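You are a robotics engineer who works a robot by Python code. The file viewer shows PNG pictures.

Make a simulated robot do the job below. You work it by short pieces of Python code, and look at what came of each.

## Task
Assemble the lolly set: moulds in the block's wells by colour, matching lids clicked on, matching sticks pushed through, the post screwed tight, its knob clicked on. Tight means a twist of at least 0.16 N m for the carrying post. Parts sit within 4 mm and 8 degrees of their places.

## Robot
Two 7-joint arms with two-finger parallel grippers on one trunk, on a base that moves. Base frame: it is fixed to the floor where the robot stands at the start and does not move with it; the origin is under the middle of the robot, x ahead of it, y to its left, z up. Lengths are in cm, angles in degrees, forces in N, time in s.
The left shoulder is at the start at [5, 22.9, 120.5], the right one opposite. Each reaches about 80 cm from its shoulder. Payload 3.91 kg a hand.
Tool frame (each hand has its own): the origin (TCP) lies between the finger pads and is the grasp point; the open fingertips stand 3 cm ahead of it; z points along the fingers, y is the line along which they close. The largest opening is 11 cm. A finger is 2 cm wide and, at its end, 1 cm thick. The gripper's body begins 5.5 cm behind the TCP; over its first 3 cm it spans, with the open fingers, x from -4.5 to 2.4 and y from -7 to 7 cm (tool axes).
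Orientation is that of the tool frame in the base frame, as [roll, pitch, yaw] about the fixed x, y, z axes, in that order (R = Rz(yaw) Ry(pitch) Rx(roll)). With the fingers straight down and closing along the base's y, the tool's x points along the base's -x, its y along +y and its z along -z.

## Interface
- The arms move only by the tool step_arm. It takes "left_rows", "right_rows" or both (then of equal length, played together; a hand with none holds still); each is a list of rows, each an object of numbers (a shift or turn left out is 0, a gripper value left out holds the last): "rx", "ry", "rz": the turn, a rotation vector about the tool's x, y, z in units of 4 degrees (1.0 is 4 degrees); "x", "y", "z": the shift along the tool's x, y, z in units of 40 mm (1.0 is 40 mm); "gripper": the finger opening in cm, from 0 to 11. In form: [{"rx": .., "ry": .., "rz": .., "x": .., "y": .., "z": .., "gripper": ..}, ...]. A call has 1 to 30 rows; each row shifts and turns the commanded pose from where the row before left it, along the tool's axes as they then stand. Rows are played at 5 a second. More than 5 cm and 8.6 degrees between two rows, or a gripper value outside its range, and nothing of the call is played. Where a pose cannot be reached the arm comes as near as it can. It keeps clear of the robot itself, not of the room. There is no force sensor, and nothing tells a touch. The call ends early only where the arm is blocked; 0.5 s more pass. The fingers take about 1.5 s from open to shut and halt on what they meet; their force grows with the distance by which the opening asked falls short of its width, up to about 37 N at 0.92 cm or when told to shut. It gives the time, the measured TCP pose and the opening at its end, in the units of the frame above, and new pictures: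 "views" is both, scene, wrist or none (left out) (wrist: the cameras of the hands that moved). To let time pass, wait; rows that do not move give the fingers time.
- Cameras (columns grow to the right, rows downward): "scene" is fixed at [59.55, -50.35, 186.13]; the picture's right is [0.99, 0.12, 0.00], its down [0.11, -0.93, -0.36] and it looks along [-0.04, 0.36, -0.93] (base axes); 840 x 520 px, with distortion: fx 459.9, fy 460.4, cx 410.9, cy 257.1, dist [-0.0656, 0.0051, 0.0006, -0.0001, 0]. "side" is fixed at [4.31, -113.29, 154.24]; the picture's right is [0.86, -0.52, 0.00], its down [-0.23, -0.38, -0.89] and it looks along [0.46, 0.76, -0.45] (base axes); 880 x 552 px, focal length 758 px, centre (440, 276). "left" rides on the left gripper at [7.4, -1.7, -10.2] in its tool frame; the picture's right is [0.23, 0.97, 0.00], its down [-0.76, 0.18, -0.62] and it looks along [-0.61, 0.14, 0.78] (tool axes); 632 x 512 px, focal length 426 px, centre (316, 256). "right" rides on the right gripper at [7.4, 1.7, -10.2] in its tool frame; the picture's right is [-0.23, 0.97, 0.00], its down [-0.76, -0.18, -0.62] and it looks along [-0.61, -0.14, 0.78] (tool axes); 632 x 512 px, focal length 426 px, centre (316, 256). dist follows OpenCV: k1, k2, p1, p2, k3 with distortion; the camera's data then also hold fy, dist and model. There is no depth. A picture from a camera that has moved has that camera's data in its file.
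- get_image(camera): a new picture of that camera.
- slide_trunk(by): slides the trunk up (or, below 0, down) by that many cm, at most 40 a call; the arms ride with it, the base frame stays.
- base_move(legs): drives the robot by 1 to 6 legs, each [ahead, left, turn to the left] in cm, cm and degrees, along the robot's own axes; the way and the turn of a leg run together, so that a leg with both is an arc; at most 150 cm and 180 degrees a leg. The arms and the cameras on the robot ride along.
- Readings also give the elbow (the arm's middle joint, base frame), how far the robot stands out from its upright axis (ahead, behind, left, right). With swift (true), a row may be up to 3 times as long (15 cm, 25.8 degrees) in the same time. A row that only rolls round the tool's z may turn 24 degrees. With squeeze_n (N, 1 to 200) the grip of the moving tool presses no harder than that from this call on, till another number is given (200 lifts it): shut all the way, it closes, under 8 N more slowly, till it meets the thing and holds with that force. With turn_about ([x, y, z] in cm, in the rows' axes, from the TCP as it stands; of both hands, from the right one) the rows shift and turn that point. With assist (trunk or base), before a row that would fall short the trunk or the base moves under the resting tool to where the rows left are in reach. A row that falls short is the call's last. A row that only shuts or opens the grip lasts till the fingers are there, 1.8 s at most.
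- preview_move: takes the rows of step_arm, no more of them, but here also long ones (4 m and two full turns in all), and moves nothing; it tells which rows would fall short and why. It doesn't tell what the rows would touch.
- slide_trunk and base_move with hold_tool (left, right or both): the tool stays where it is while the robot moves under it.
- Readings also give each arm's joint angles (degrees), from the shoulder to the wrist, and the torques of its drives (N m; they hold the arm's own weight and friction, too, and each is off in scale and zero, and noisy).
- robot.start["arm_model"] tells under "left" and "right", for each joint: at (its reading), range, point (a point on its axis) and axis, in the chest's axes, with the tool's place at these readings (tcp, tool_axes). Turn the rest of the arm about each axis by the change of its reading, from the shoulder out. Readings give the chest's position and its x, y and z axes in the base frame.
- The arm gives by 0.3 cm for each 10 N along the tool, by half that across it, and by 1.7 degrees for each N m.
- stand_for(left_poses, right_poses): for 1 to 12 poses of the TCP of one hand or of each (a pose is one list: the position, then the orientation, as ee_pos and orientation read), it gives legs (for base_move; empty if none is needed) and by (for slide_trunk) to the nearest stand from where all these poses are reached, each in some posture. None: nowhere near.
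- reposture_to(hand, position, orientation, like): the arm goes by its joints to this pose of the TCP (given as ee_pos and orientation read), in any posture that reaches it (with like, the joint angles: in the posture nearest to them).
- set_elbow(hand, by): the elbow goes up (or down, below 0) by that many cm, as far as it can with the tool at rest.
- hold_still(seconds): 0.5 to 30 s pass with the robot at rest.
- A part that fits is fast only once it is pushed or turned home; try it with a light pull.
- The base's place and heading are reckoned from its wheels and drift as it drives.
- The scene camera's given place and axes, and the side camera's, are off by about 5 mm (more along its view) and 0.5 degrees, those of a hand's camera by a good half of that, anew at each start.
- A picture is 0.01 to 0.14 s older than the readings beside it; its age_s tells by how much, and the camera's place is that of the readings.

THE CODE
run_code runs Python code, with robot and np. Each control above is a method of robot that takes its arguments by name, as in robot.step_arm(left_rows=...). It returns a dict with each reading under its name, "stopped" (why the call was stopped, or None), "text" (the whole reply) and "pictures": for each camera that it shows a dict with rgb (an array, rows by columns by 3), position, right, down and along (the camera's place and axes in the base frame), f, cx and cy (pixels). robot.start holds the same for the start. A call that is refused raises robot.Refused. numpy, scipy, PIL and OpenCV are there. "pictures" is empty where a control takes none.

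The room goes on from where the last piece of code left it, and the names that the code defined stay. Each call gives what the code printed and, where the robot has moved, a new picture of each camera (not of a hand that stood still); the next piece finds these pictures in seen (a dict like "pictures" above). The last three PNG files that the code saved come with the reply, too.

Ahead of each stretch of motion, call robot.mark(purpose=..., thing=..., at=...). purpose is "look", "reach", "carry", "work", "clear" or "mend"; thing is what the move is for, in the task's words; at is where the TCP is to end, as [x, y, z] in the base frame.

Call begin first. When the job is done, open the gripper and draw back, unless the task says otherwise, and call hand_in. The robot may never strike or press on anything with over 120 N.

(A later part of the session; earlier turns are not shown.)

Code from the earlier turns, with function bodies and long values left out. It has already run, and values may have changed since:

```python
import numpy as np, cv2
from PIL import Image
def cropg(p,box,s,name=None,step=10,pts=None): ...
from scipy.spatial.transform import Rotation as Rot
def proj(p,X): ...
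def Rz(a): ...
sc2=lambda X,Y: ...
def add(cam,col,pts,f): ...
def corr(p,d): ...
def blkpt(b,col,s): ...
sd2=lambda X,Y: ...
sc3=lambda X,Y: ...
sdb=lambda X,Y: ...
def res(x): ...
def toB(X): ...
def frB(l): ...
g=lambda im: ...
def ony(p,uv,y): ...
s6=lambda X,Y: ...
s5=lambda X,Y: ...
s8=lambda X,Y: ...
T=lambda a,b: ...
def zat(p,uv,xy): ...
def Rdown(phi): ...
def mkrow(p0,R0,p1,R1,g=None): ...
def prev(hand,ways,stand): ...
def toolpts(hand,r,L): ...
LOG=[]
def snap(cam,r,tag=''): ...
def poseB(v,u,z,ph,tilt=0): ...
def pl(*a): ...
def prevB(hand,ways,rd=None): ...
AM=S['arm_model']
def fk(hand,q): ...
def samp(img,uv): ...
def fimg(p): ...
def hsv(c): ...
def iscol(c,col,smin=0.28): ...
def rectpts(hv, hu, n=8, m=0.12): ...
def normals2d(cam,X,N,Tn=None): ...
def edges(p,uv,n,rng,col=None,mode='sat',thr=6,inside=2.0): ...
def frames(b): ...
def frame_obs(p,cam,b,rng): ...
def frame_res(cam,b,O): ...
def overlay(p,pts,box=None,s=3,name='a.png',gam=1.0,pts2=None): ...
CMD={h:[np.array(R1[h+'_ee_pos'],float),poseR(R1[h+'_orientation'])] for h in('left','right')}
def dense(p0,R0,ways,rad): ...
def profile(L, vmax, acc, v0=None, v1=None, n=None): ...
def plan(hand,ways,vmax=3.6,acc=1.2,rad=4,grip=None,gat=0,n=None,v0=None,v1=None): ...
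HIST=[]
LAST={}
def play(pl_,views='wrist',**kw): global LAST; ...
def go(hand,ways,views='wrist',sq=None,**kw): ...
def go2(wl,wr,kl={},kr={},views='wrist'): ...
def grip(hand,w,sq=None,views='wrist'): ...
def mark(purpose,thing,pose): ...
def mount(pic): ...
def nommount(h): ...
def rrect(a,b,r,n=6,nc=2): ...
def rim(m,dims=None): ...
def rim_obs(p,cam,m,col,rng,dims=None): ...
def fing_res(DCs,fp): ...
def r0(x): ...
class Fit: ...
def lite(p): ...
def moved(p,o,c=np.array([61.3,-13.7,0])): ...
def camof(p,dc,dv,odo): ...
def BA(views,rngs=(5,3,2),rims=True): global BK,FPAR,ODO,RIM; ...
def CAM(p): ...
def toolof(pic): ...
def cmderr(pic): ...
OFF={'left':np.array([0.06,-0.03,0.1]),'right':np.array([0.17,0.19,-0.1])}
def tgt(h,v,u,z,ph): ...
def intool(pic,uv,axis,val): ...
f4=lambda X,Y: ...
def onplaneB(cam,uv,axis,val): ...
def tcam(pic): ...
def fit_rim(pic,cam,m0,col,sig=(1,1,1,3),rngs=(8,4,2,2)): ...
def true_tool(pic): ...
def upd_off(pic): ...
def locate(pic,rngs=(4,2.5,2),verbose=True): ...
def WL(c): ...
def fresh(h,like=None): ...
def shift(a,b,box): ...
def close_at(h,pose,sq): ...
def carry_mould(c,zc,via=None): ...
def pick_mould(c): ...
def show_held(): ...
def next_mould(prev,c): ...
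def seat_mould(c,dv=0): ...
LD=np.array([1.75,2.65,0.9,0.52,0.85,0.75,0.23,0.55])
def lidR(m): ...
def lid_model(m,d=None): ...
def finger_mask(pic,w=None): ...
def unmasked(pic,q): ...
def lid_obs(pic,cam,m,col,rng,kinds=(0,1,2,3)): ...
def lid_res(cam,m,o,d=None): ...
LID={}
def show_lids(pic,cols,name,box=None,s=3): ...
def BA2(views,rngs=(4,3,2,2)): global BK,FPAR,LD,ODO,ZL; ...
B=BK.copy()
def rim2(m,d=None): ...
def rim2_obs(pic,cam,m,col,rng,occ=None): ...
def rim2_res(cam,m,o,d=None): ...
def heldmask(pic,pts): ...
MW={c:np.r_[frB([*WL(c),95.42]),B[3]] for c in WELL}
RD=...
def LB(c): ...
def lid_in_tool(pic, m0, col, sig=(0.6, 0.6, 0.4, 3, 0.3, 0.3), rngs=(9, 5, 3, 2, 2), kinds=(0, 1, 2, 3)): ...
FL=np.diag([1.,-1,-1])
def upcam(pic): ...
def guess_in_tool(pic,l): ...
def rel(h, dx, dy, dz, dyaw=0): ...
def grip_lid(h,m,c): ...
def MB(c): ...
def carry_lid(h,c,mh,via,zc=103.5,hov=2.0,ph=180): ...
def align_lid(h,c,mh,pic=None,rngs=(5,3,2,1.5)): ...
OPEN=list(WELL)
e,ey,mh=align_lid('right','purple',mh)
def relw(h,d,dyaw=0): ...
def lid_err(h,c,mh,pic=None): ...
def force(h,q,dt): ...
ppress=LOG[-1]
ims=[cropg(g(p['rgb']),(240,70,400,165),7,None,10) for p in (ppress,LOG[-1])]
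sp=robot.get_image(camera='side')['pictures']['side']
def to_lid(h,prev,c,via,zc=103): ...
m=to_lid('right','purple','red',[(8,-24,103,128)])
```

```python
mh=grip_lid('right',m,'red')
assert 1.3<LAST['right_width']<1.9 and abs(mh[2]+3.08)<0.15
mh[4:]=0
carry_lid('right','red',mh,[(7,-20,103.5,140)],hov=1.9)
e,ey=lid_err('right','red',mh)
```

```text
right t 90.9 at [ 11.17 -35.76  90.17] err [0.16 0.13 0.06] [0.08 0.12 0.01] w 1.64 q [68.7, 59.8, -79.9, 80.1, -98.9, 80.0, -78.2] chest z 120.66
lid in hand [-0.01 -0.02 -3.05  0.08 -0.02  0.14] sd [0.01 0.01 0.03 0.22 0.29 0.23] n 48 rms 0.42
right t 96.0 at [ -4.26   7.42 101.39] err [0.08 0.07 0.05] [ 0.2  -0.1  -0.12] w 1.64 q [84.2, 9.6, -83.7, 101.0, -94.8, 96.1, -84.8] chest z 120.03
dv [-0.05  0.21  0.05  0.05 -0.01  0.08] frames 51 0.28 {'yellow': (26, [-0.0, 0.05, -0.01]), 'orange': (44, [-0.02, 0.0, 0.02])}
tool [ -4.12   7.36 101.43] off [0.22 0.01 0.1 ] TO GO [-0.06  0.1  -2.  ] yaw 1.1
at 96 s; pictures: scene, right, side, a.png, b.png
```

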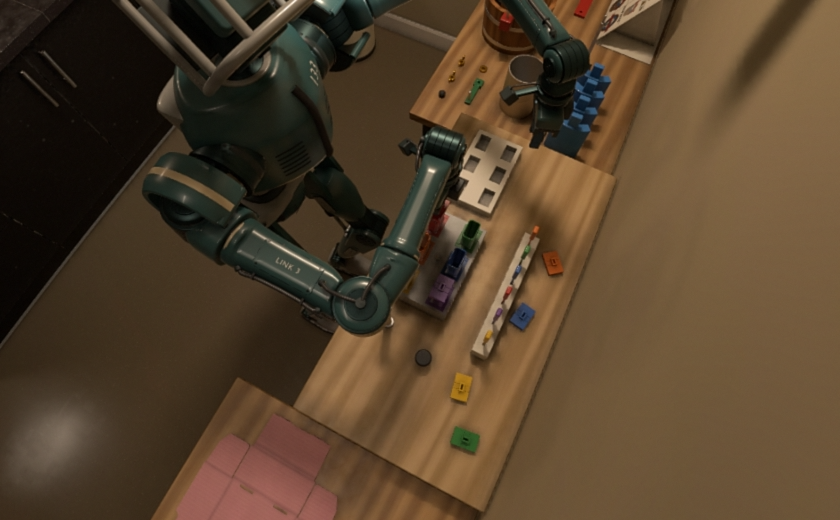

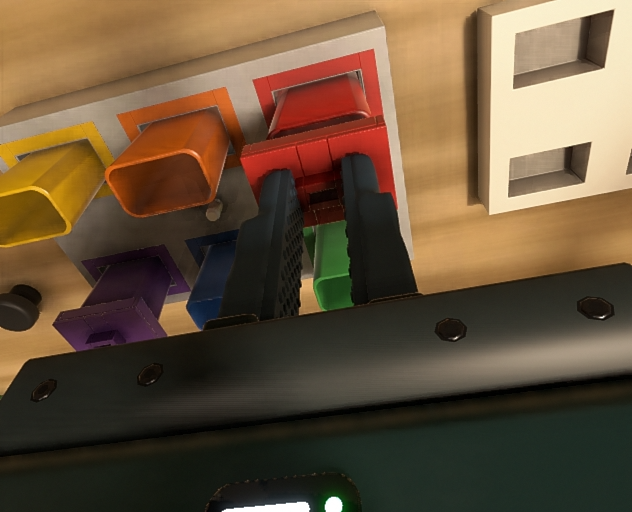

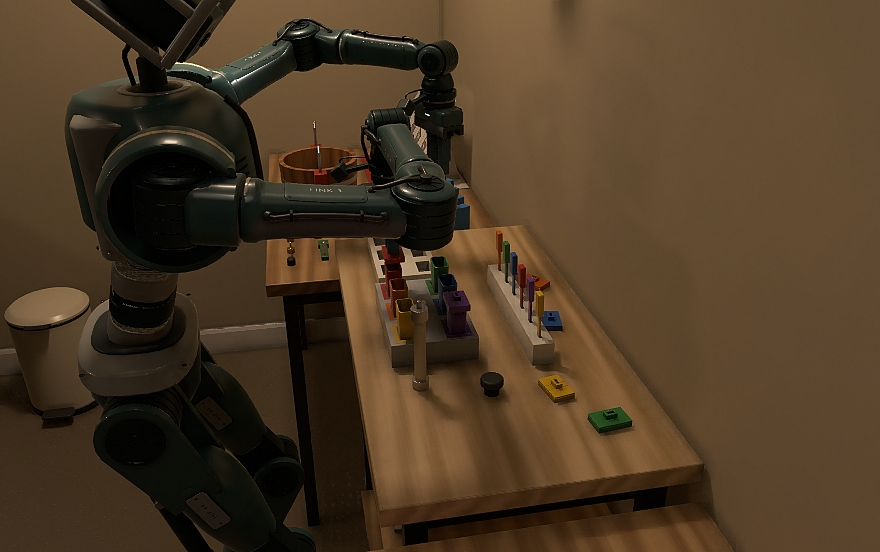

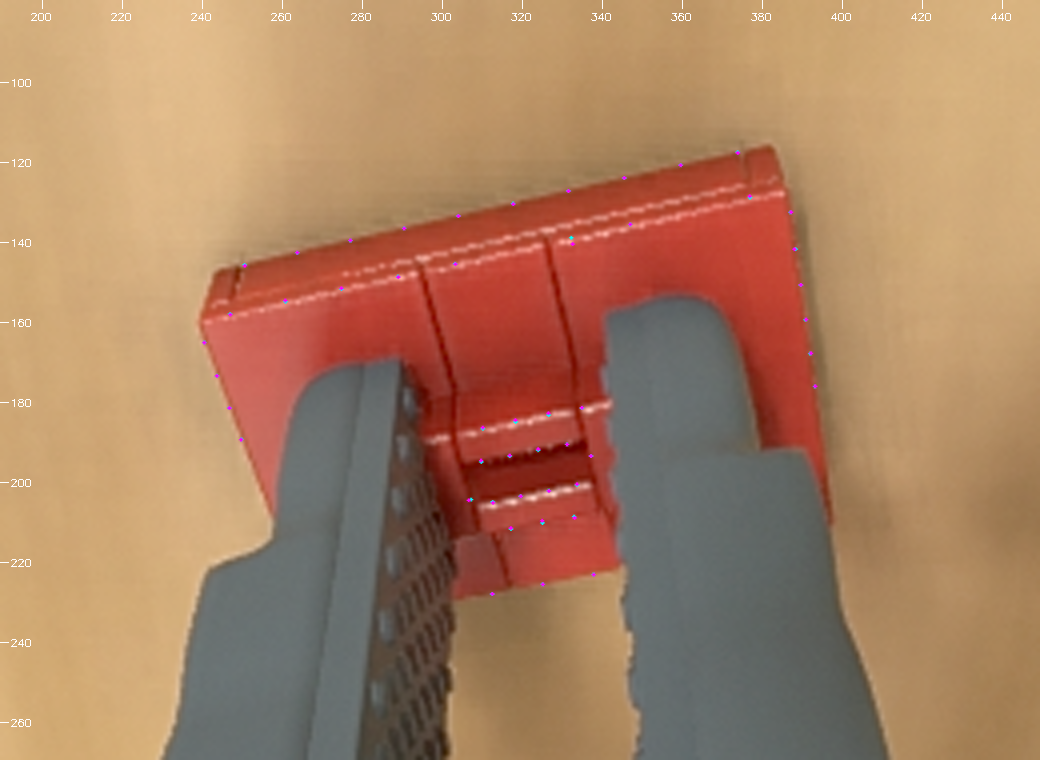

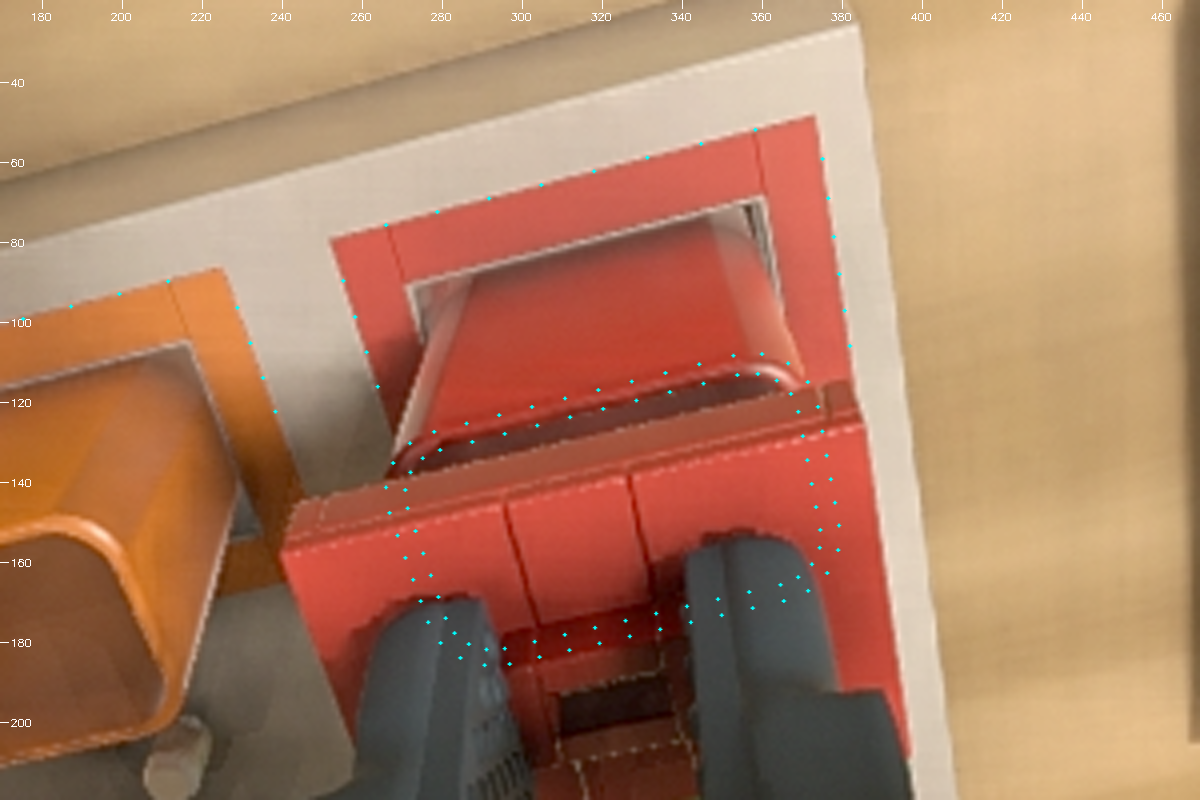

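```python
def sil_pts(cam,m,depths):
    out=[];NN=[]
    for dz in depths:
        t=0.033*dz; X,N=rrect(RD[0]+RD[3]-t,RD[1]+RD[3]-t,RD[2]+RD[3],8,40); R=Rz(m[3]); X=X@R.T+m[:3]-[0,0,dz]; N=N@R.T
        vw=cam['position']-X; vw/=np.linalg.norm(vw,axis=1)[:,None]; f=(vw*(N-[0,0,0.033])).sum(1); side=np.cross([0,0,1.],cam['position']-m[:3])
        for s in(-1,1):
            k=np.where((N@side)*s>0)[0]; i=k[np.argmin(np.abs(f[k]))]; out.append(R.T@(X[i]-m[:3])); NN.append(N[i])
    return np.array(out),np.array(NN)
def refit_rim(h,c,mh,pic=None):
    pic=pic or LOG[-1]; cam=CAM(pic)
    corners=np.array([(sx*LD[0],sy*LD[1],z) for sx in(-1,1) for sy in(-1,1) for z in(0,-LD[2])])@lidR(mh).T+mh[:3]
    occ=heldmask(pic,corners@FL); m=MW[c].copy(); m0=m.copy(); m0[3]=B[3]
    for rng in (2.5,2,1.5):
        o=rim2_obs(pic,cam,m,c,rng,occ)
        L,N=sil_pts(cam,m,np.linspace(0.3,2.6,12)); X=L@Rz(m[3]).T+m[:3]; uv,n=normals2d(cam,X,N,np.tile([0,0,1.],(len(X),1)))
        q,ok=edges(pic,uv,n,rng,None,'abs',thr=6); ii=np.round(uv).astype(int); ok&=occ[ii[:,1],ii[:,0]]==0
        F=Fit();F.add('m',m,[.15,.15,.01,.7],m0)
        if o: F.term(['m'],lambda m:rim2_res(cam,m,o))
        F.term(['m'],lambda m:((proj(cam,L[ok]@Rz(m[3]).T+m[:3])-q[ok])*n[ok]).sum(1)/0.7); F.solve(5); m=F.v['m']
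    print('rim shift',(m-MW[c])[:3]@Rz(B[3]),'yaw',round(m[3]-B[3],2),'sd',F.sd['m'],[ (len(r),np.sqrt(np.mean(r**2)).round(2)) for r in F.rs if len(r)])
    overlay(pic,np.r_[proj(cam,rim2(m)[0]),proj(cam,L@Rz(m[3]).T+m[:3])],(240,70,400,170),7,'a.png',0.7,pts2=np.r_[q[ok],o[1] if o else np.zeros((0,2))])
    return m
mm=refit_rim('right','red',mh)
print(refit_rim('right','purple',np.array([-0.09,-0.02,-3.08,0.1,0,0]),[p for p in LOG if p['t']==78.5][0]))
mm=refit_rim('right','red',mh)
```

```text
rim shift [-0.06 -0.01 -0.  ] yaw 0.08 sd [0.01 0.01 0.01 0.32] [(14, np.float64(1.31)), (22, np.float64(0.68))]
rim shift [-0.07  0.01  0.  ] yaw -0.24 sd [0.01 0.01 0.01 0.34] [(12, np.float64(1.34)), (22, np.float64(0.73))]
[ 62.55 -21.92  95.36 -20.24]
rim shift [-0.06 -0.01 -0.  ] yaw 0.08 sd [0.01 0.01 0.01 0.32] [(14, np.float64(1.31)), (22, np.float64(0.68))]
at 96 s; pictures: a.png
```

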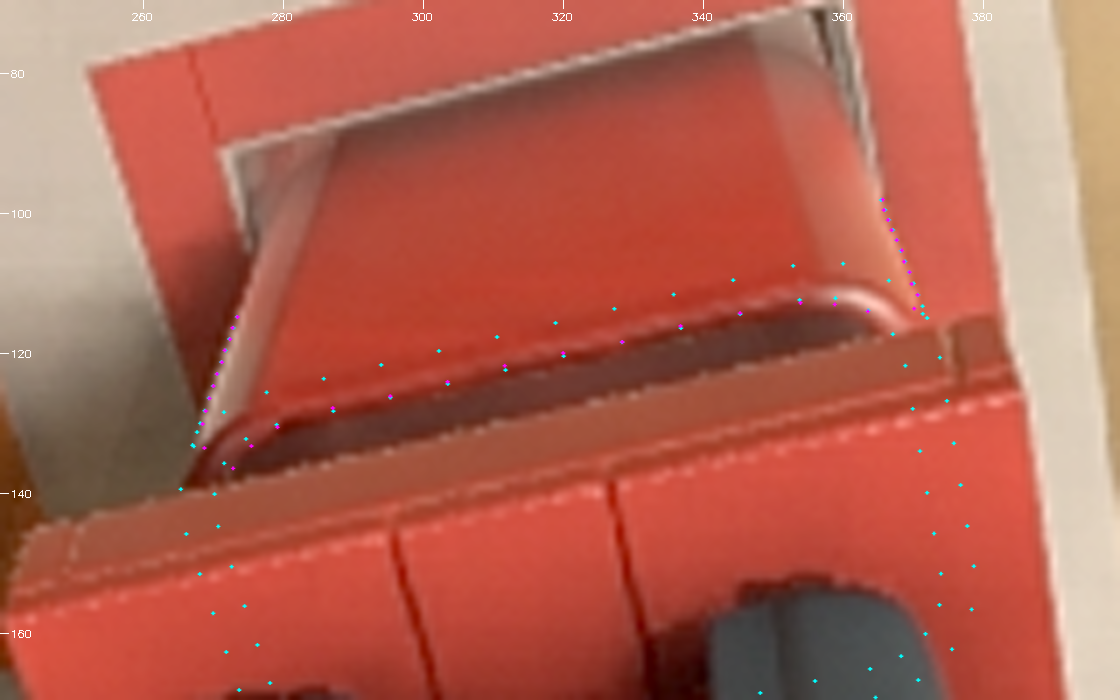

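```python
for c in MW: MW[c][3]=B[3]
MW['yellow'][:3]+=Rz(B[3])@[0,0.07,0]
def lower_lid(h,c,mh):
    e,ey=lid_err(h,c,mh)
    go(h,[relw(h,[e[0],e[1]*0.7,-0.6],ey),relw(h,[e[0],e[1]*0.7,e[2]+0.3],ey)],vmax=0.7,acc=0.4,rad=0.3)
    return lid_err(h,c,mh)
def press_lid(h,c,mh,e,ey):
    mark('work',c+' lid',tgt(h,*MB(c)[:2],98.8,180)); t0=HIST[-1][6]
    k=0.8; go(h,[relw(h,[k*e[0],k*e[1],-0.12]),relw(h,[k*e[0],k*e[1],e[2]-0.64-0.92])],vmax=0.3,acc=0.3,rad=0.05,v0=0.12)
    print('force',force(h,HIST[-1][7],np.array(HIST[-1][6])-t0)); return lid_err(h,c,mh)
def pull_lid(h,c,mh):
    pp=LOG[-1]; z=(true_tool(pp)[0]-pp['cmd'][0])[2]
    go(h,[relw(h,[0,0,z+1.8])],vmax=0.6,acc=0.35); e=lid_err(h,c,mh)
    Image.fromarray(np.vstack([cropg(g(p['rgb']),(230,60,410,180),5,None,10) for p in (pp,LOG[-1])])).save('a.png'); return e
e,ey=lower_lid('right','red',mh)
assert np.abs(e[:2]).max()<0.16
e,ey=press_lid('right','red',mh,e,ey)
assert e[2]>0.5
e,ey=pull_lid('right','red',mh)
```

```text
dv [-0.05  0.2   0.06  0.05 -0.    0.08] frames 51 0.29 {'yellow': (27, [-0.01, 0.0, 0.0]), 'orange': (44, [-0.02, 0.01, 0.02])}
tool [ -4.12   7.36 101.42] off [0.22 0.02 0.09] TO GO [-0.06  0.1  -1.99] yaw 0.24
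right t 97.1 at [-4.28  7.53 99.52] err [ 0.12  0.11 -0.13] [ 0.2  -0.2   0.14] w 1.64 q [82.6, 9.6, -85.3, 101.1, -96.7, 94.6, -85.3] chest z 120.03
dv [ 0.02  0.09  0.07  0.01 -0.01  0.06] frames 48 0.26 {'yellow': (20, [0.0, -0.0, -0.0]), 'orange': (44, [-0.02, -0.0, 0.01])}
tool [-4.25  7.42 99.68] off [0.15 0.   0.03] TO GO [ 0.07  0.04 -0.24] yaw -0.33
right t 98.8 at [-4.26  7.62 98.74] err [0.08 0.17 0.89] [ 0.1  -0.2   0.14] w 1.64 q [81.9, 9.3, -86.1, 100.3, -97.6, 93.9, -85.8] chest z 120.2
force [-1.68 -3.67 19.93]
dv [-0.05  0.22  0.1   0.04  0.02  0.07] frames 48 0.27 {'orange': (43, [-0.02, -0.0, 0.01])}
tool [-4.16  7.51 98.91] off [0.18 0.06 1.06] TO GO [-0.02 -0.04  0.53] yaw -0.32
right t 100.2 at [ -4.29   7.55 100.68] err [ 0.06  0.1  -0.03] [ 0.2  -0.2   0.14] w 1.64 q [83.7, 9.4, -84.4, 100.8, -95.5, 95.4, -85.4] chest z 120.14
dv [ 0.02  0.18  0.06  0.04  0.01 -0.01] frames 46 0.19 {'yellow': (22, [-0.0, 0.0, -0.0]), 'orange': (44, [-0.02, 0.01, 0.01])}
tool [ -4.15   7.51 100.74] off [0.2  0.07 0.03] TO GO [-0.03 -0.05 -1.3 ] yaw -0.36
at 100 s; pictures: scene, right, side, b.png, a.png
```

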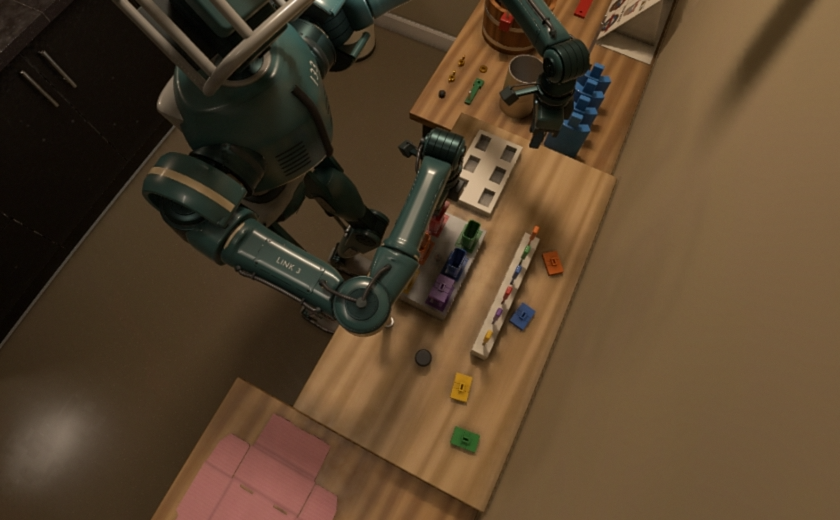

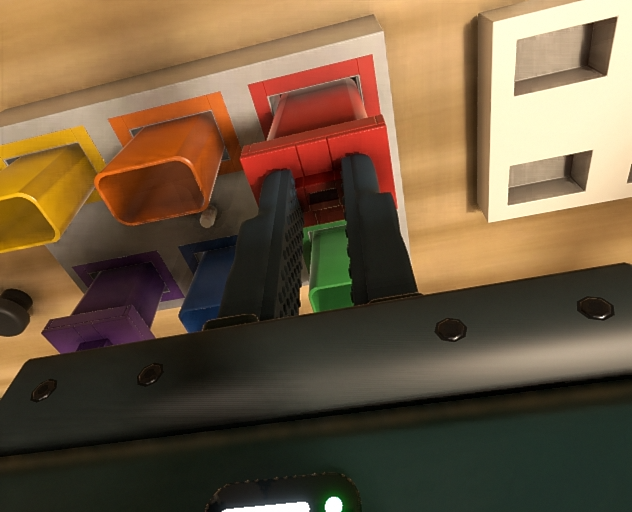

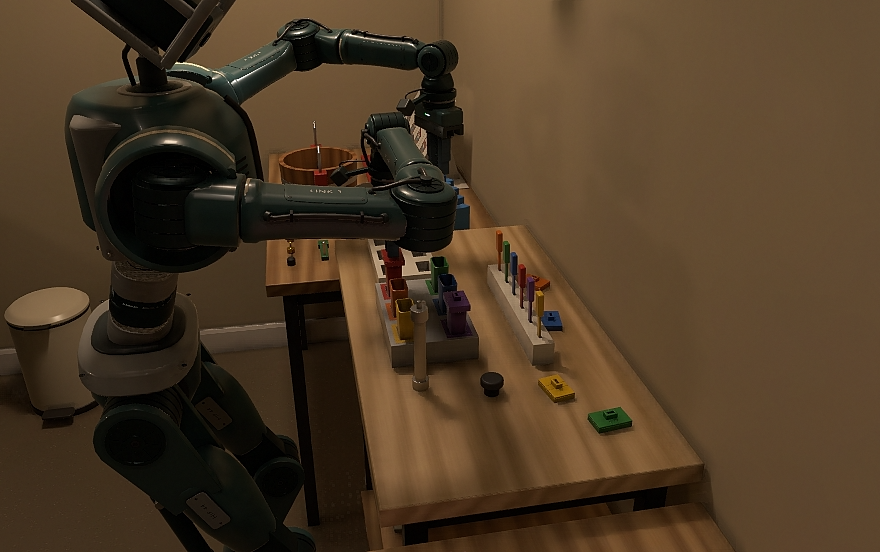

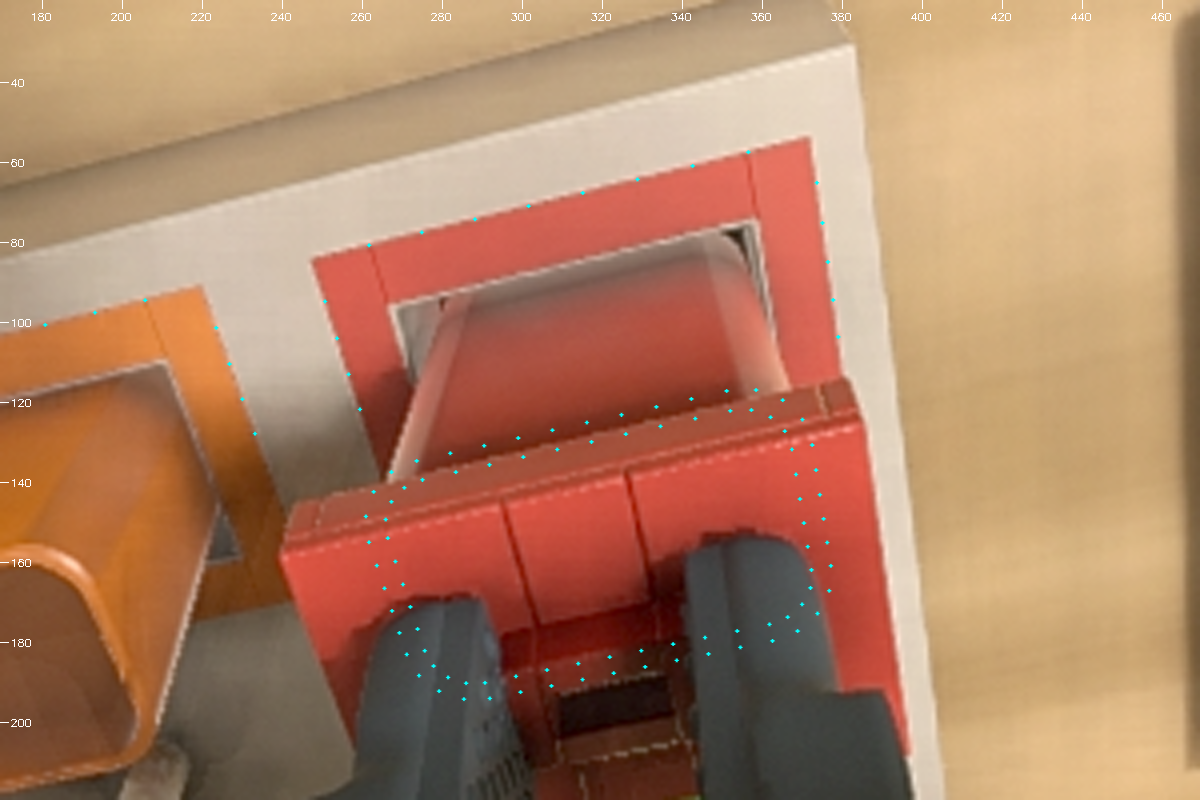

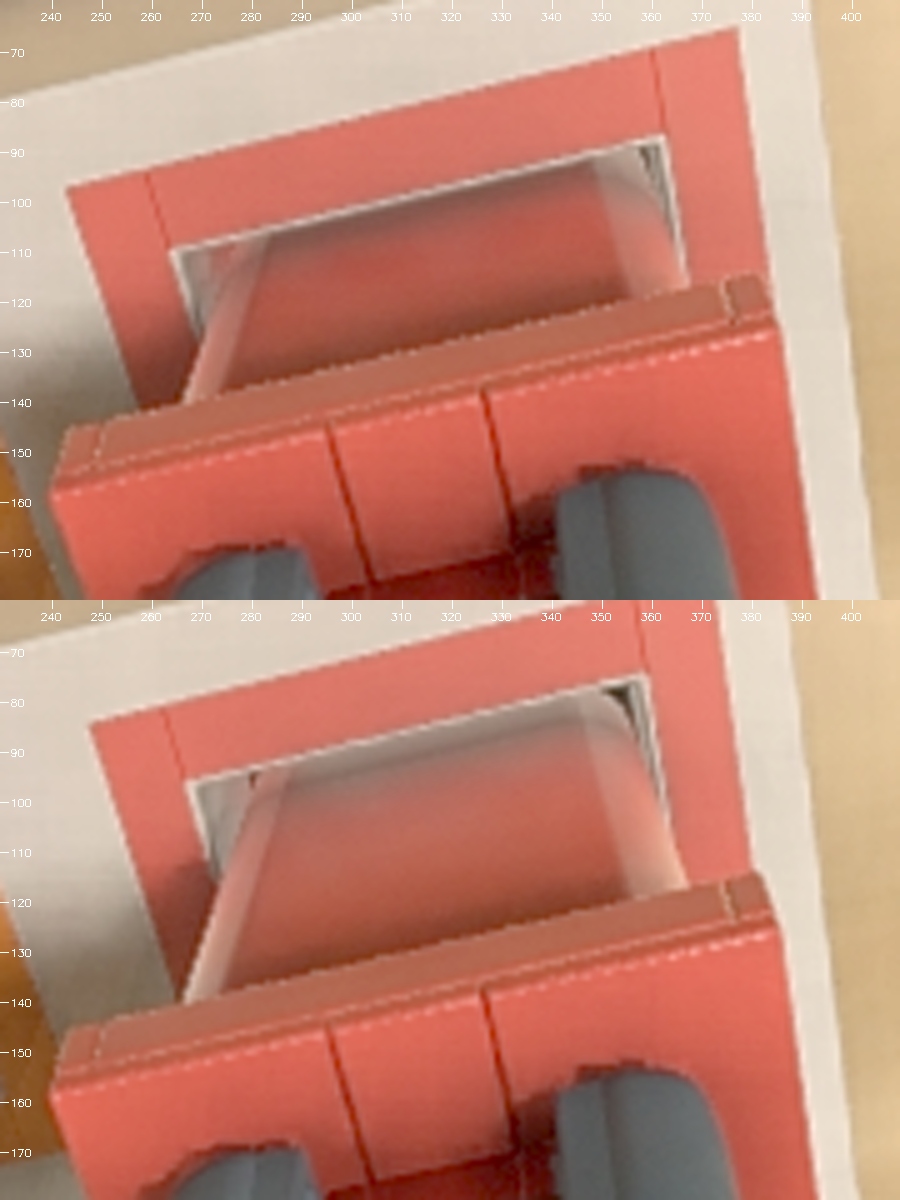

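```python
def setback(h,c,mh,e):
    w=np.array(WL(c))-MB(c)[:2]
    go(h,[relw(h,[0.5*(e[0]+w[0]),0.5*(e[1]+w[1]),-1.95])],vmax=0.6,acc=0.35)
    pic=LOG[-1]; e,ey=lid_err(h,c,mh); OPEN.remove(c)
    ONLID[c]=np.r_[MW[c][:2]-(Rz(B[3])@e)[:2],95.36+0.38,B[3]-ey]
ONLID={'purple':np.r_[frB([4.24,-7.42,95.74]),B[3]]}
setback('right','red',mh,e)
m=to_lid('right','red','green',[(14,-20,103.5,122)],zc=103.5)
```

```text
right t 101.4 at [-4.42  7.45 98.73] err [-0.05  0.03 -0.03] [ 0.2  -0.2   0.14] w 1.64 q [82.0, 9.7, -86.1, 101.0, -97.4, 93.8, -85.4] chest z 120.15
dv [ 0.    0.11  0.06 -0.01  0.04 -0.05] frames 48 0.27 {'orange': (44, [-0.01, -0.0, 0.01])}
tool [-4.27  7.39 98.92] off [ 0.11 -0.02  0.16] TO GO [0.09 0.07 0.52] yaw -0.37
right t 102.2 at [-4.38  7.24 98.7 ] err [-0.   -0.17 -0.06] [ 0.3  -0.2   0.14] w 2.78 q [81.9, 9.9, -86.2, 101.2, -97.6, 93.6, -85.5] chest z 120.14
right t 106.8 at [ 21.66 -31.38  90.54] err [ 0.15  0.1  -0.16] [-0.11  0.09  0.12] w 2.78 q [75.7, 35.0, -80.6, 43.9, -99.1, 82.4, -84.2] chest z 120.14
guess [ 0.09 -0.04 -3.42 -0.17  0.    0.  ]
lid in hand [-0.02 -0.04 -3.44 -0.14 -0.02  0.09] sd [0.02 0.01 0.03 0.23 0.29 0.22] n 62 rms 0.53
at 107 s; pictures: scene, right, side, b.png, a.png
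```

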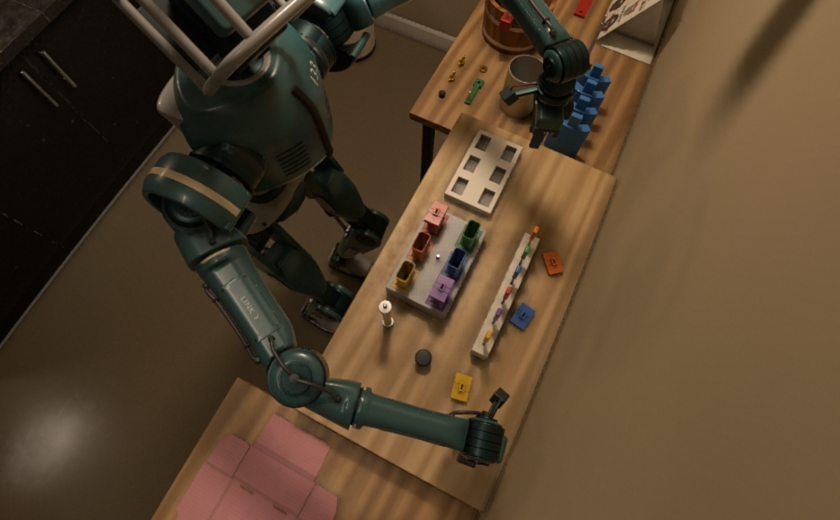

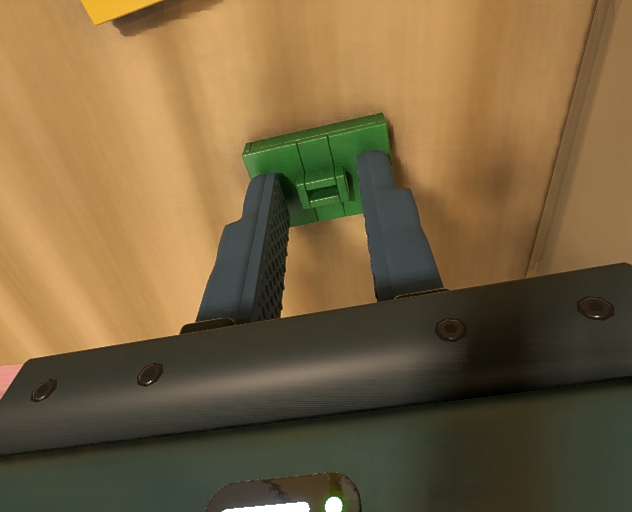

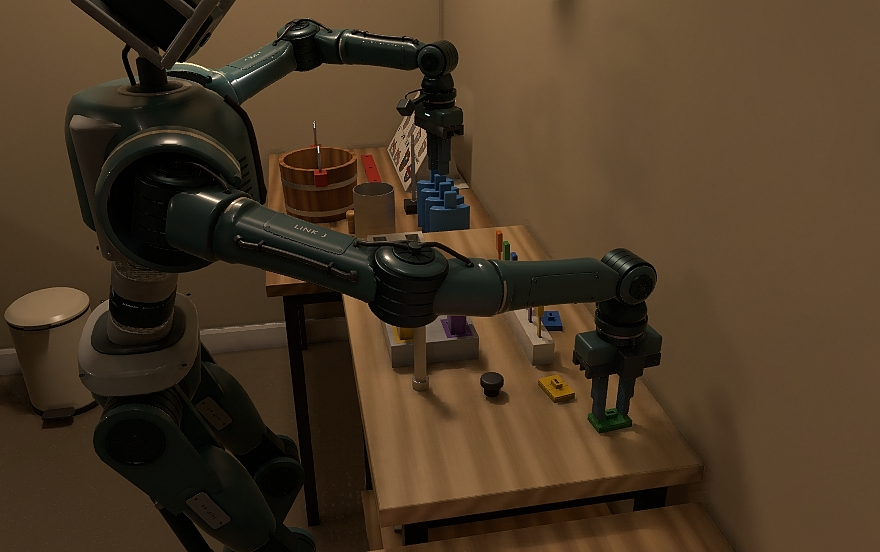

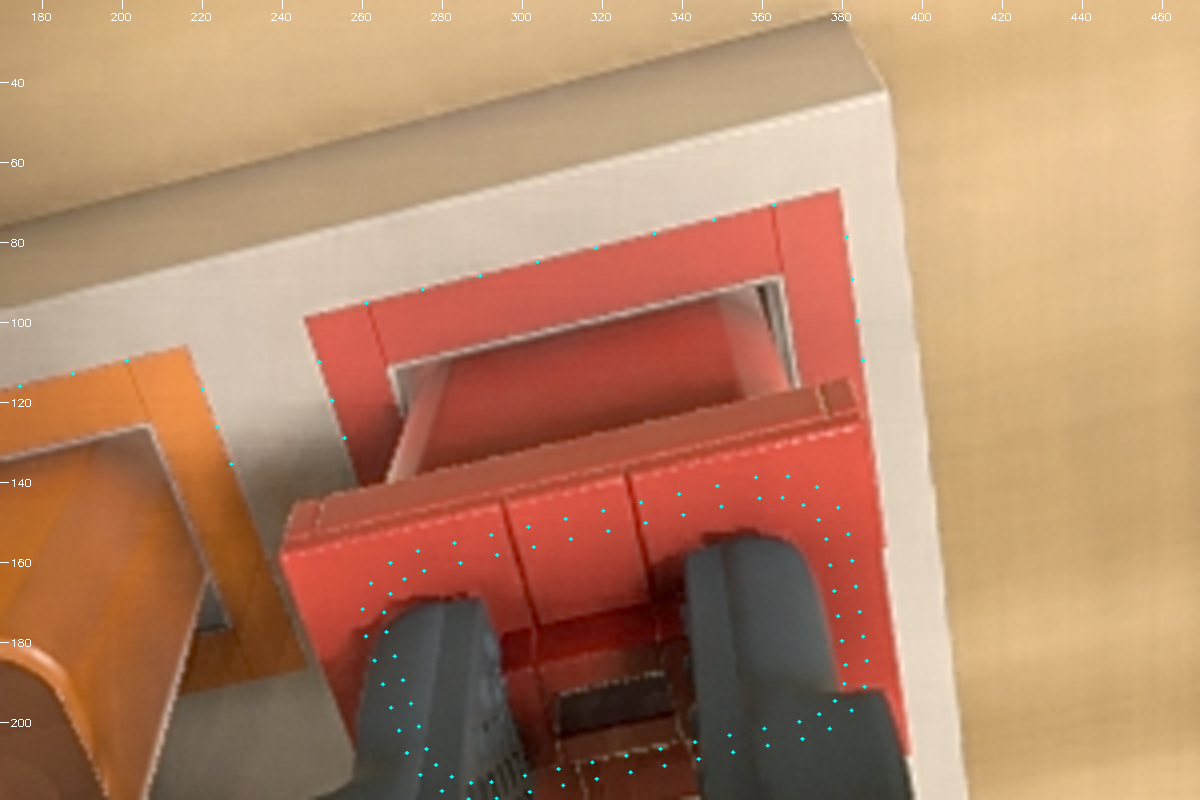

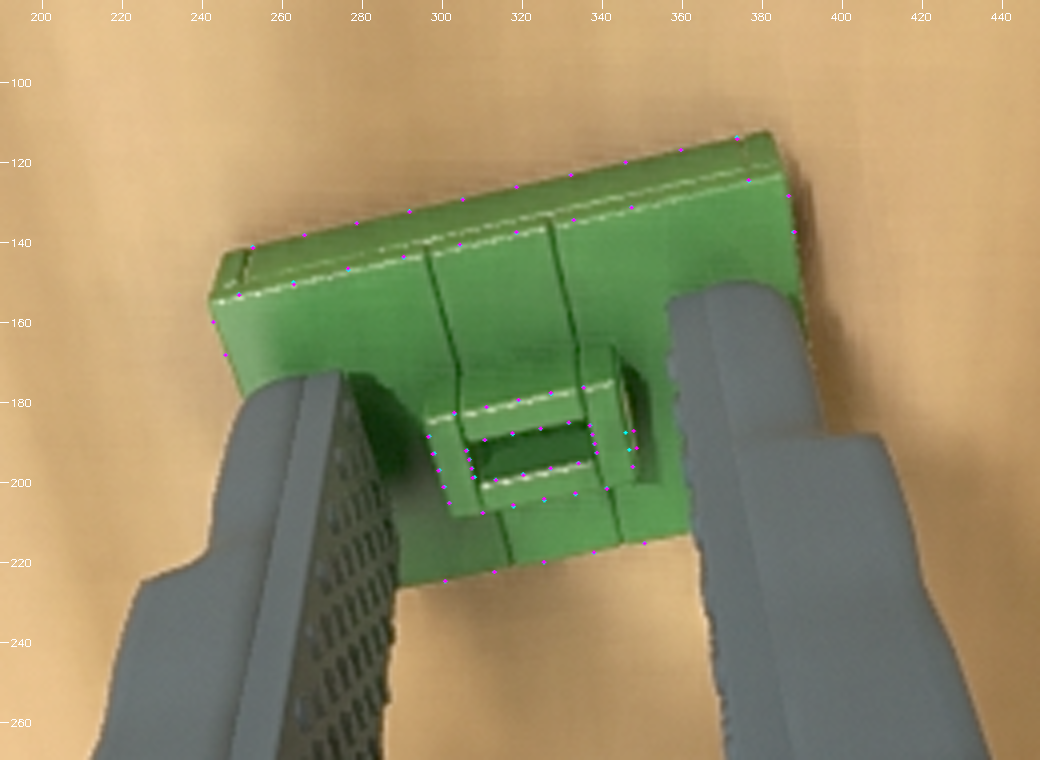

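```python
mh=grip_lid('right',m,'green')
assert 1.3<LAST['right_width']<1.9 and abs(mh[2]+3.08)<0.15
mh[4:]=0
carry_lid('right','green',mh,[(11,-17,103.5,128)],hov=1.9)
e,ey=lid_err('right','green',mh); mm=refit_rim('right','green',mh)
```

```text
right t 107.5 at [ 21.75 -31.37  90.33] err [ 0.2   0.12 -0.01] [-0.1  -0.01 -0.14] w 1.66 q [75.4, 34.8, -80.6, 43.5, -99.1, 82.1, -83.8] chest z 120.14
lid in hand [-0.05 -0.02 -3.13  0.28  0.05 -0.04] sd [0.01 0.01 0.03 0.24 0.29 0.23] n 51 rms 0.72
right t 112.3 at [  4.19   7.21 101.24] err [ 0.22 -0.12 -0.17] [ 0.1  -0.3   0.19] w 1.66 q [84.7, 7.9, -82.9, 83.4, -96.3, 95.5, -101.0] chest z 120.14
dv [-0.04  0.15 -0.13  0.05  0.05 -0.  ] frames 61 0.38 {'blue': (42, [-0.01, 0.01, -0.01])}
tool [  4.2    7.26 101.36] off [ 0.23 -0.06 -0.05] TO GO [-0.08  0.19 -1.85] yaw -0.08
rim shift [-0.02 -0.04  0.  ] yaw -0.24 sd [0.01 0.01 0.01 0.34] [(12, np.float64(1.15)), (21, np.float64(0.61))]
at 112 s; pictures: scene, right, side, b.png, a.png
```

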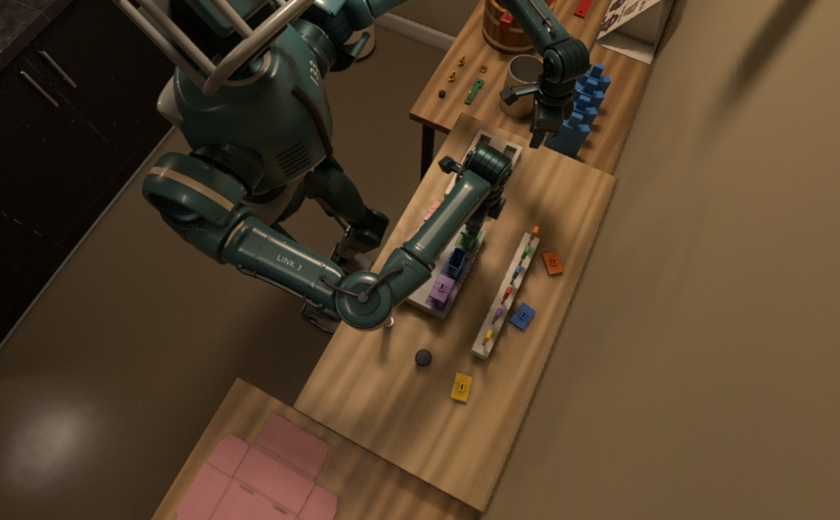

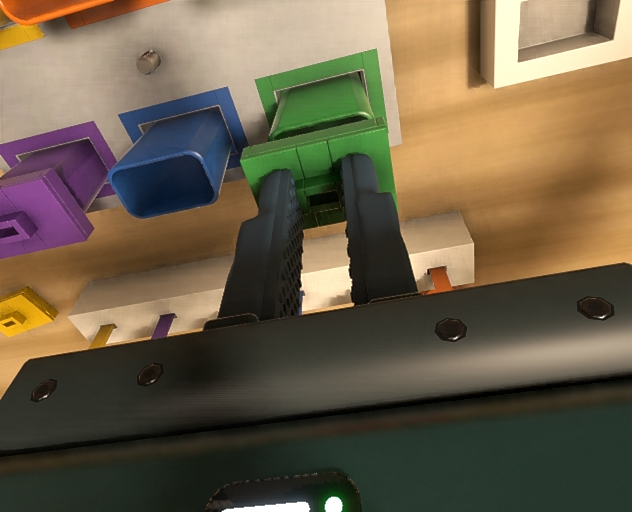

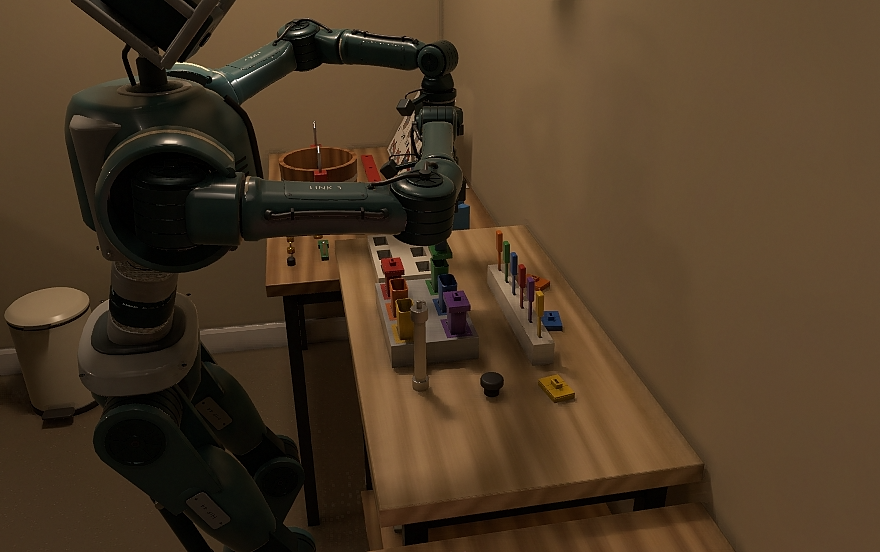

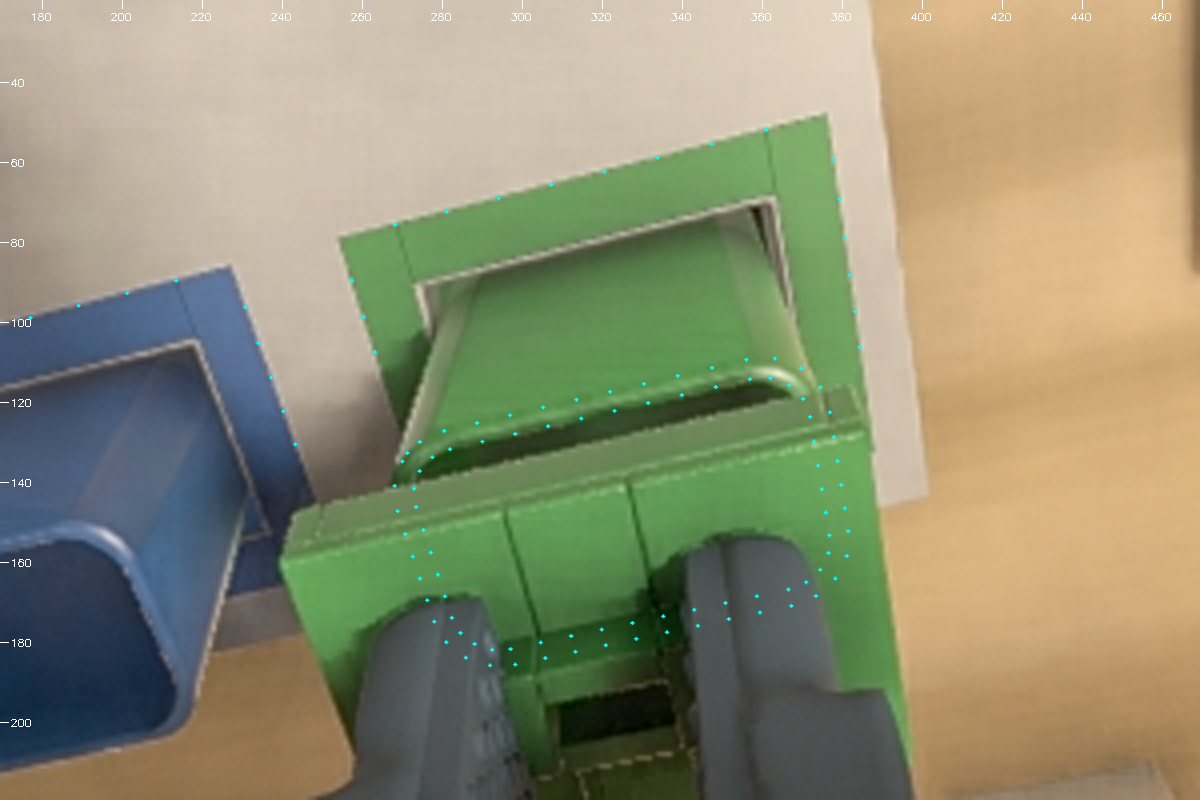

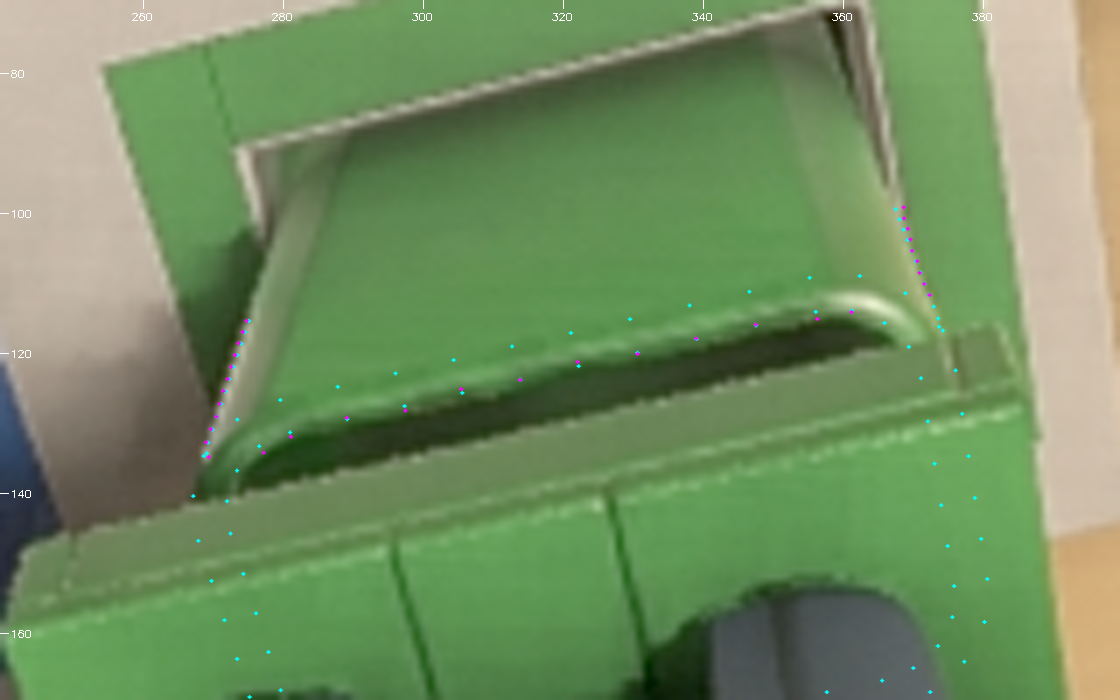

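```python
MW['green'][:3]+=Rz(B[3])@[0.04,-0.04,0]
e,ey=lower_lid('right','green',mh)
assert np.abs(e[:2]).max()<0.16
e,ey=press_lid('right','green',mh,e,ey)
assert e[2]>0.45
e,ey=pull_lid('right','green',mh)
```

```text
dv [-0.04  0.15 -0.13  0.05  0.05 -0.  ] frames 61 0.38 {'blue': (42, [-0.01, 0.01, -0.01])}
tool [  4.2    7.26 101.36] off [ 0.23 -0.06 -0.05] TO GO [-0.04  0.15 -1.85] yaw -0.08
right t 113.3 at [ 4.04  7.56 99.81] err [ 0.11  0.13 -0.05] [-0.   -0.3   0.27] w 1.66 q [83.4, 7.7, -84.0, 83.2, -97.4, 94.3, -100.9] chest z 120.14
dv [-0.03  0.12 -0.1   0.04  0.02  0.02] frames 52 0.32 {'blue': (42, [-0.01, 0.0, -0.01])}
tool [ 4.09  7.46 99.93] off [0.15 0.03 0.07] TO GO [ 0.07 -0.03 -0.42] yaw -0.1
right t 115.0 at [ 4.05  7.51 99.26] err [0.06 0.1  1.37] [ 0.3  -0.1   0.37] w 1.66 q [82.7, 7.5, -84.3, 82.5, -97.7, 93.5, -101.5] chest z 120.11
force [-2.25 -3.82 26.89]
dv [-0.02  0.13 -0.17  0.05  0.04 -0.  ] frames 49 0.32 {'blue': (41, [0.0, -0.01, -0.01])}
tool [ 4.11  7.5  99.34] off [0.12 0.1  1.45] TO GO [ 0.06 -0.1   0.18] yaw -0.17
Traceback (most recent call last):
  File "code51", line 6, in <module>
    assert e[2]>0.45
           ^^^^^^^^^
AssertionError
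at 115 s; pictures: scene, right, side, b.png
```

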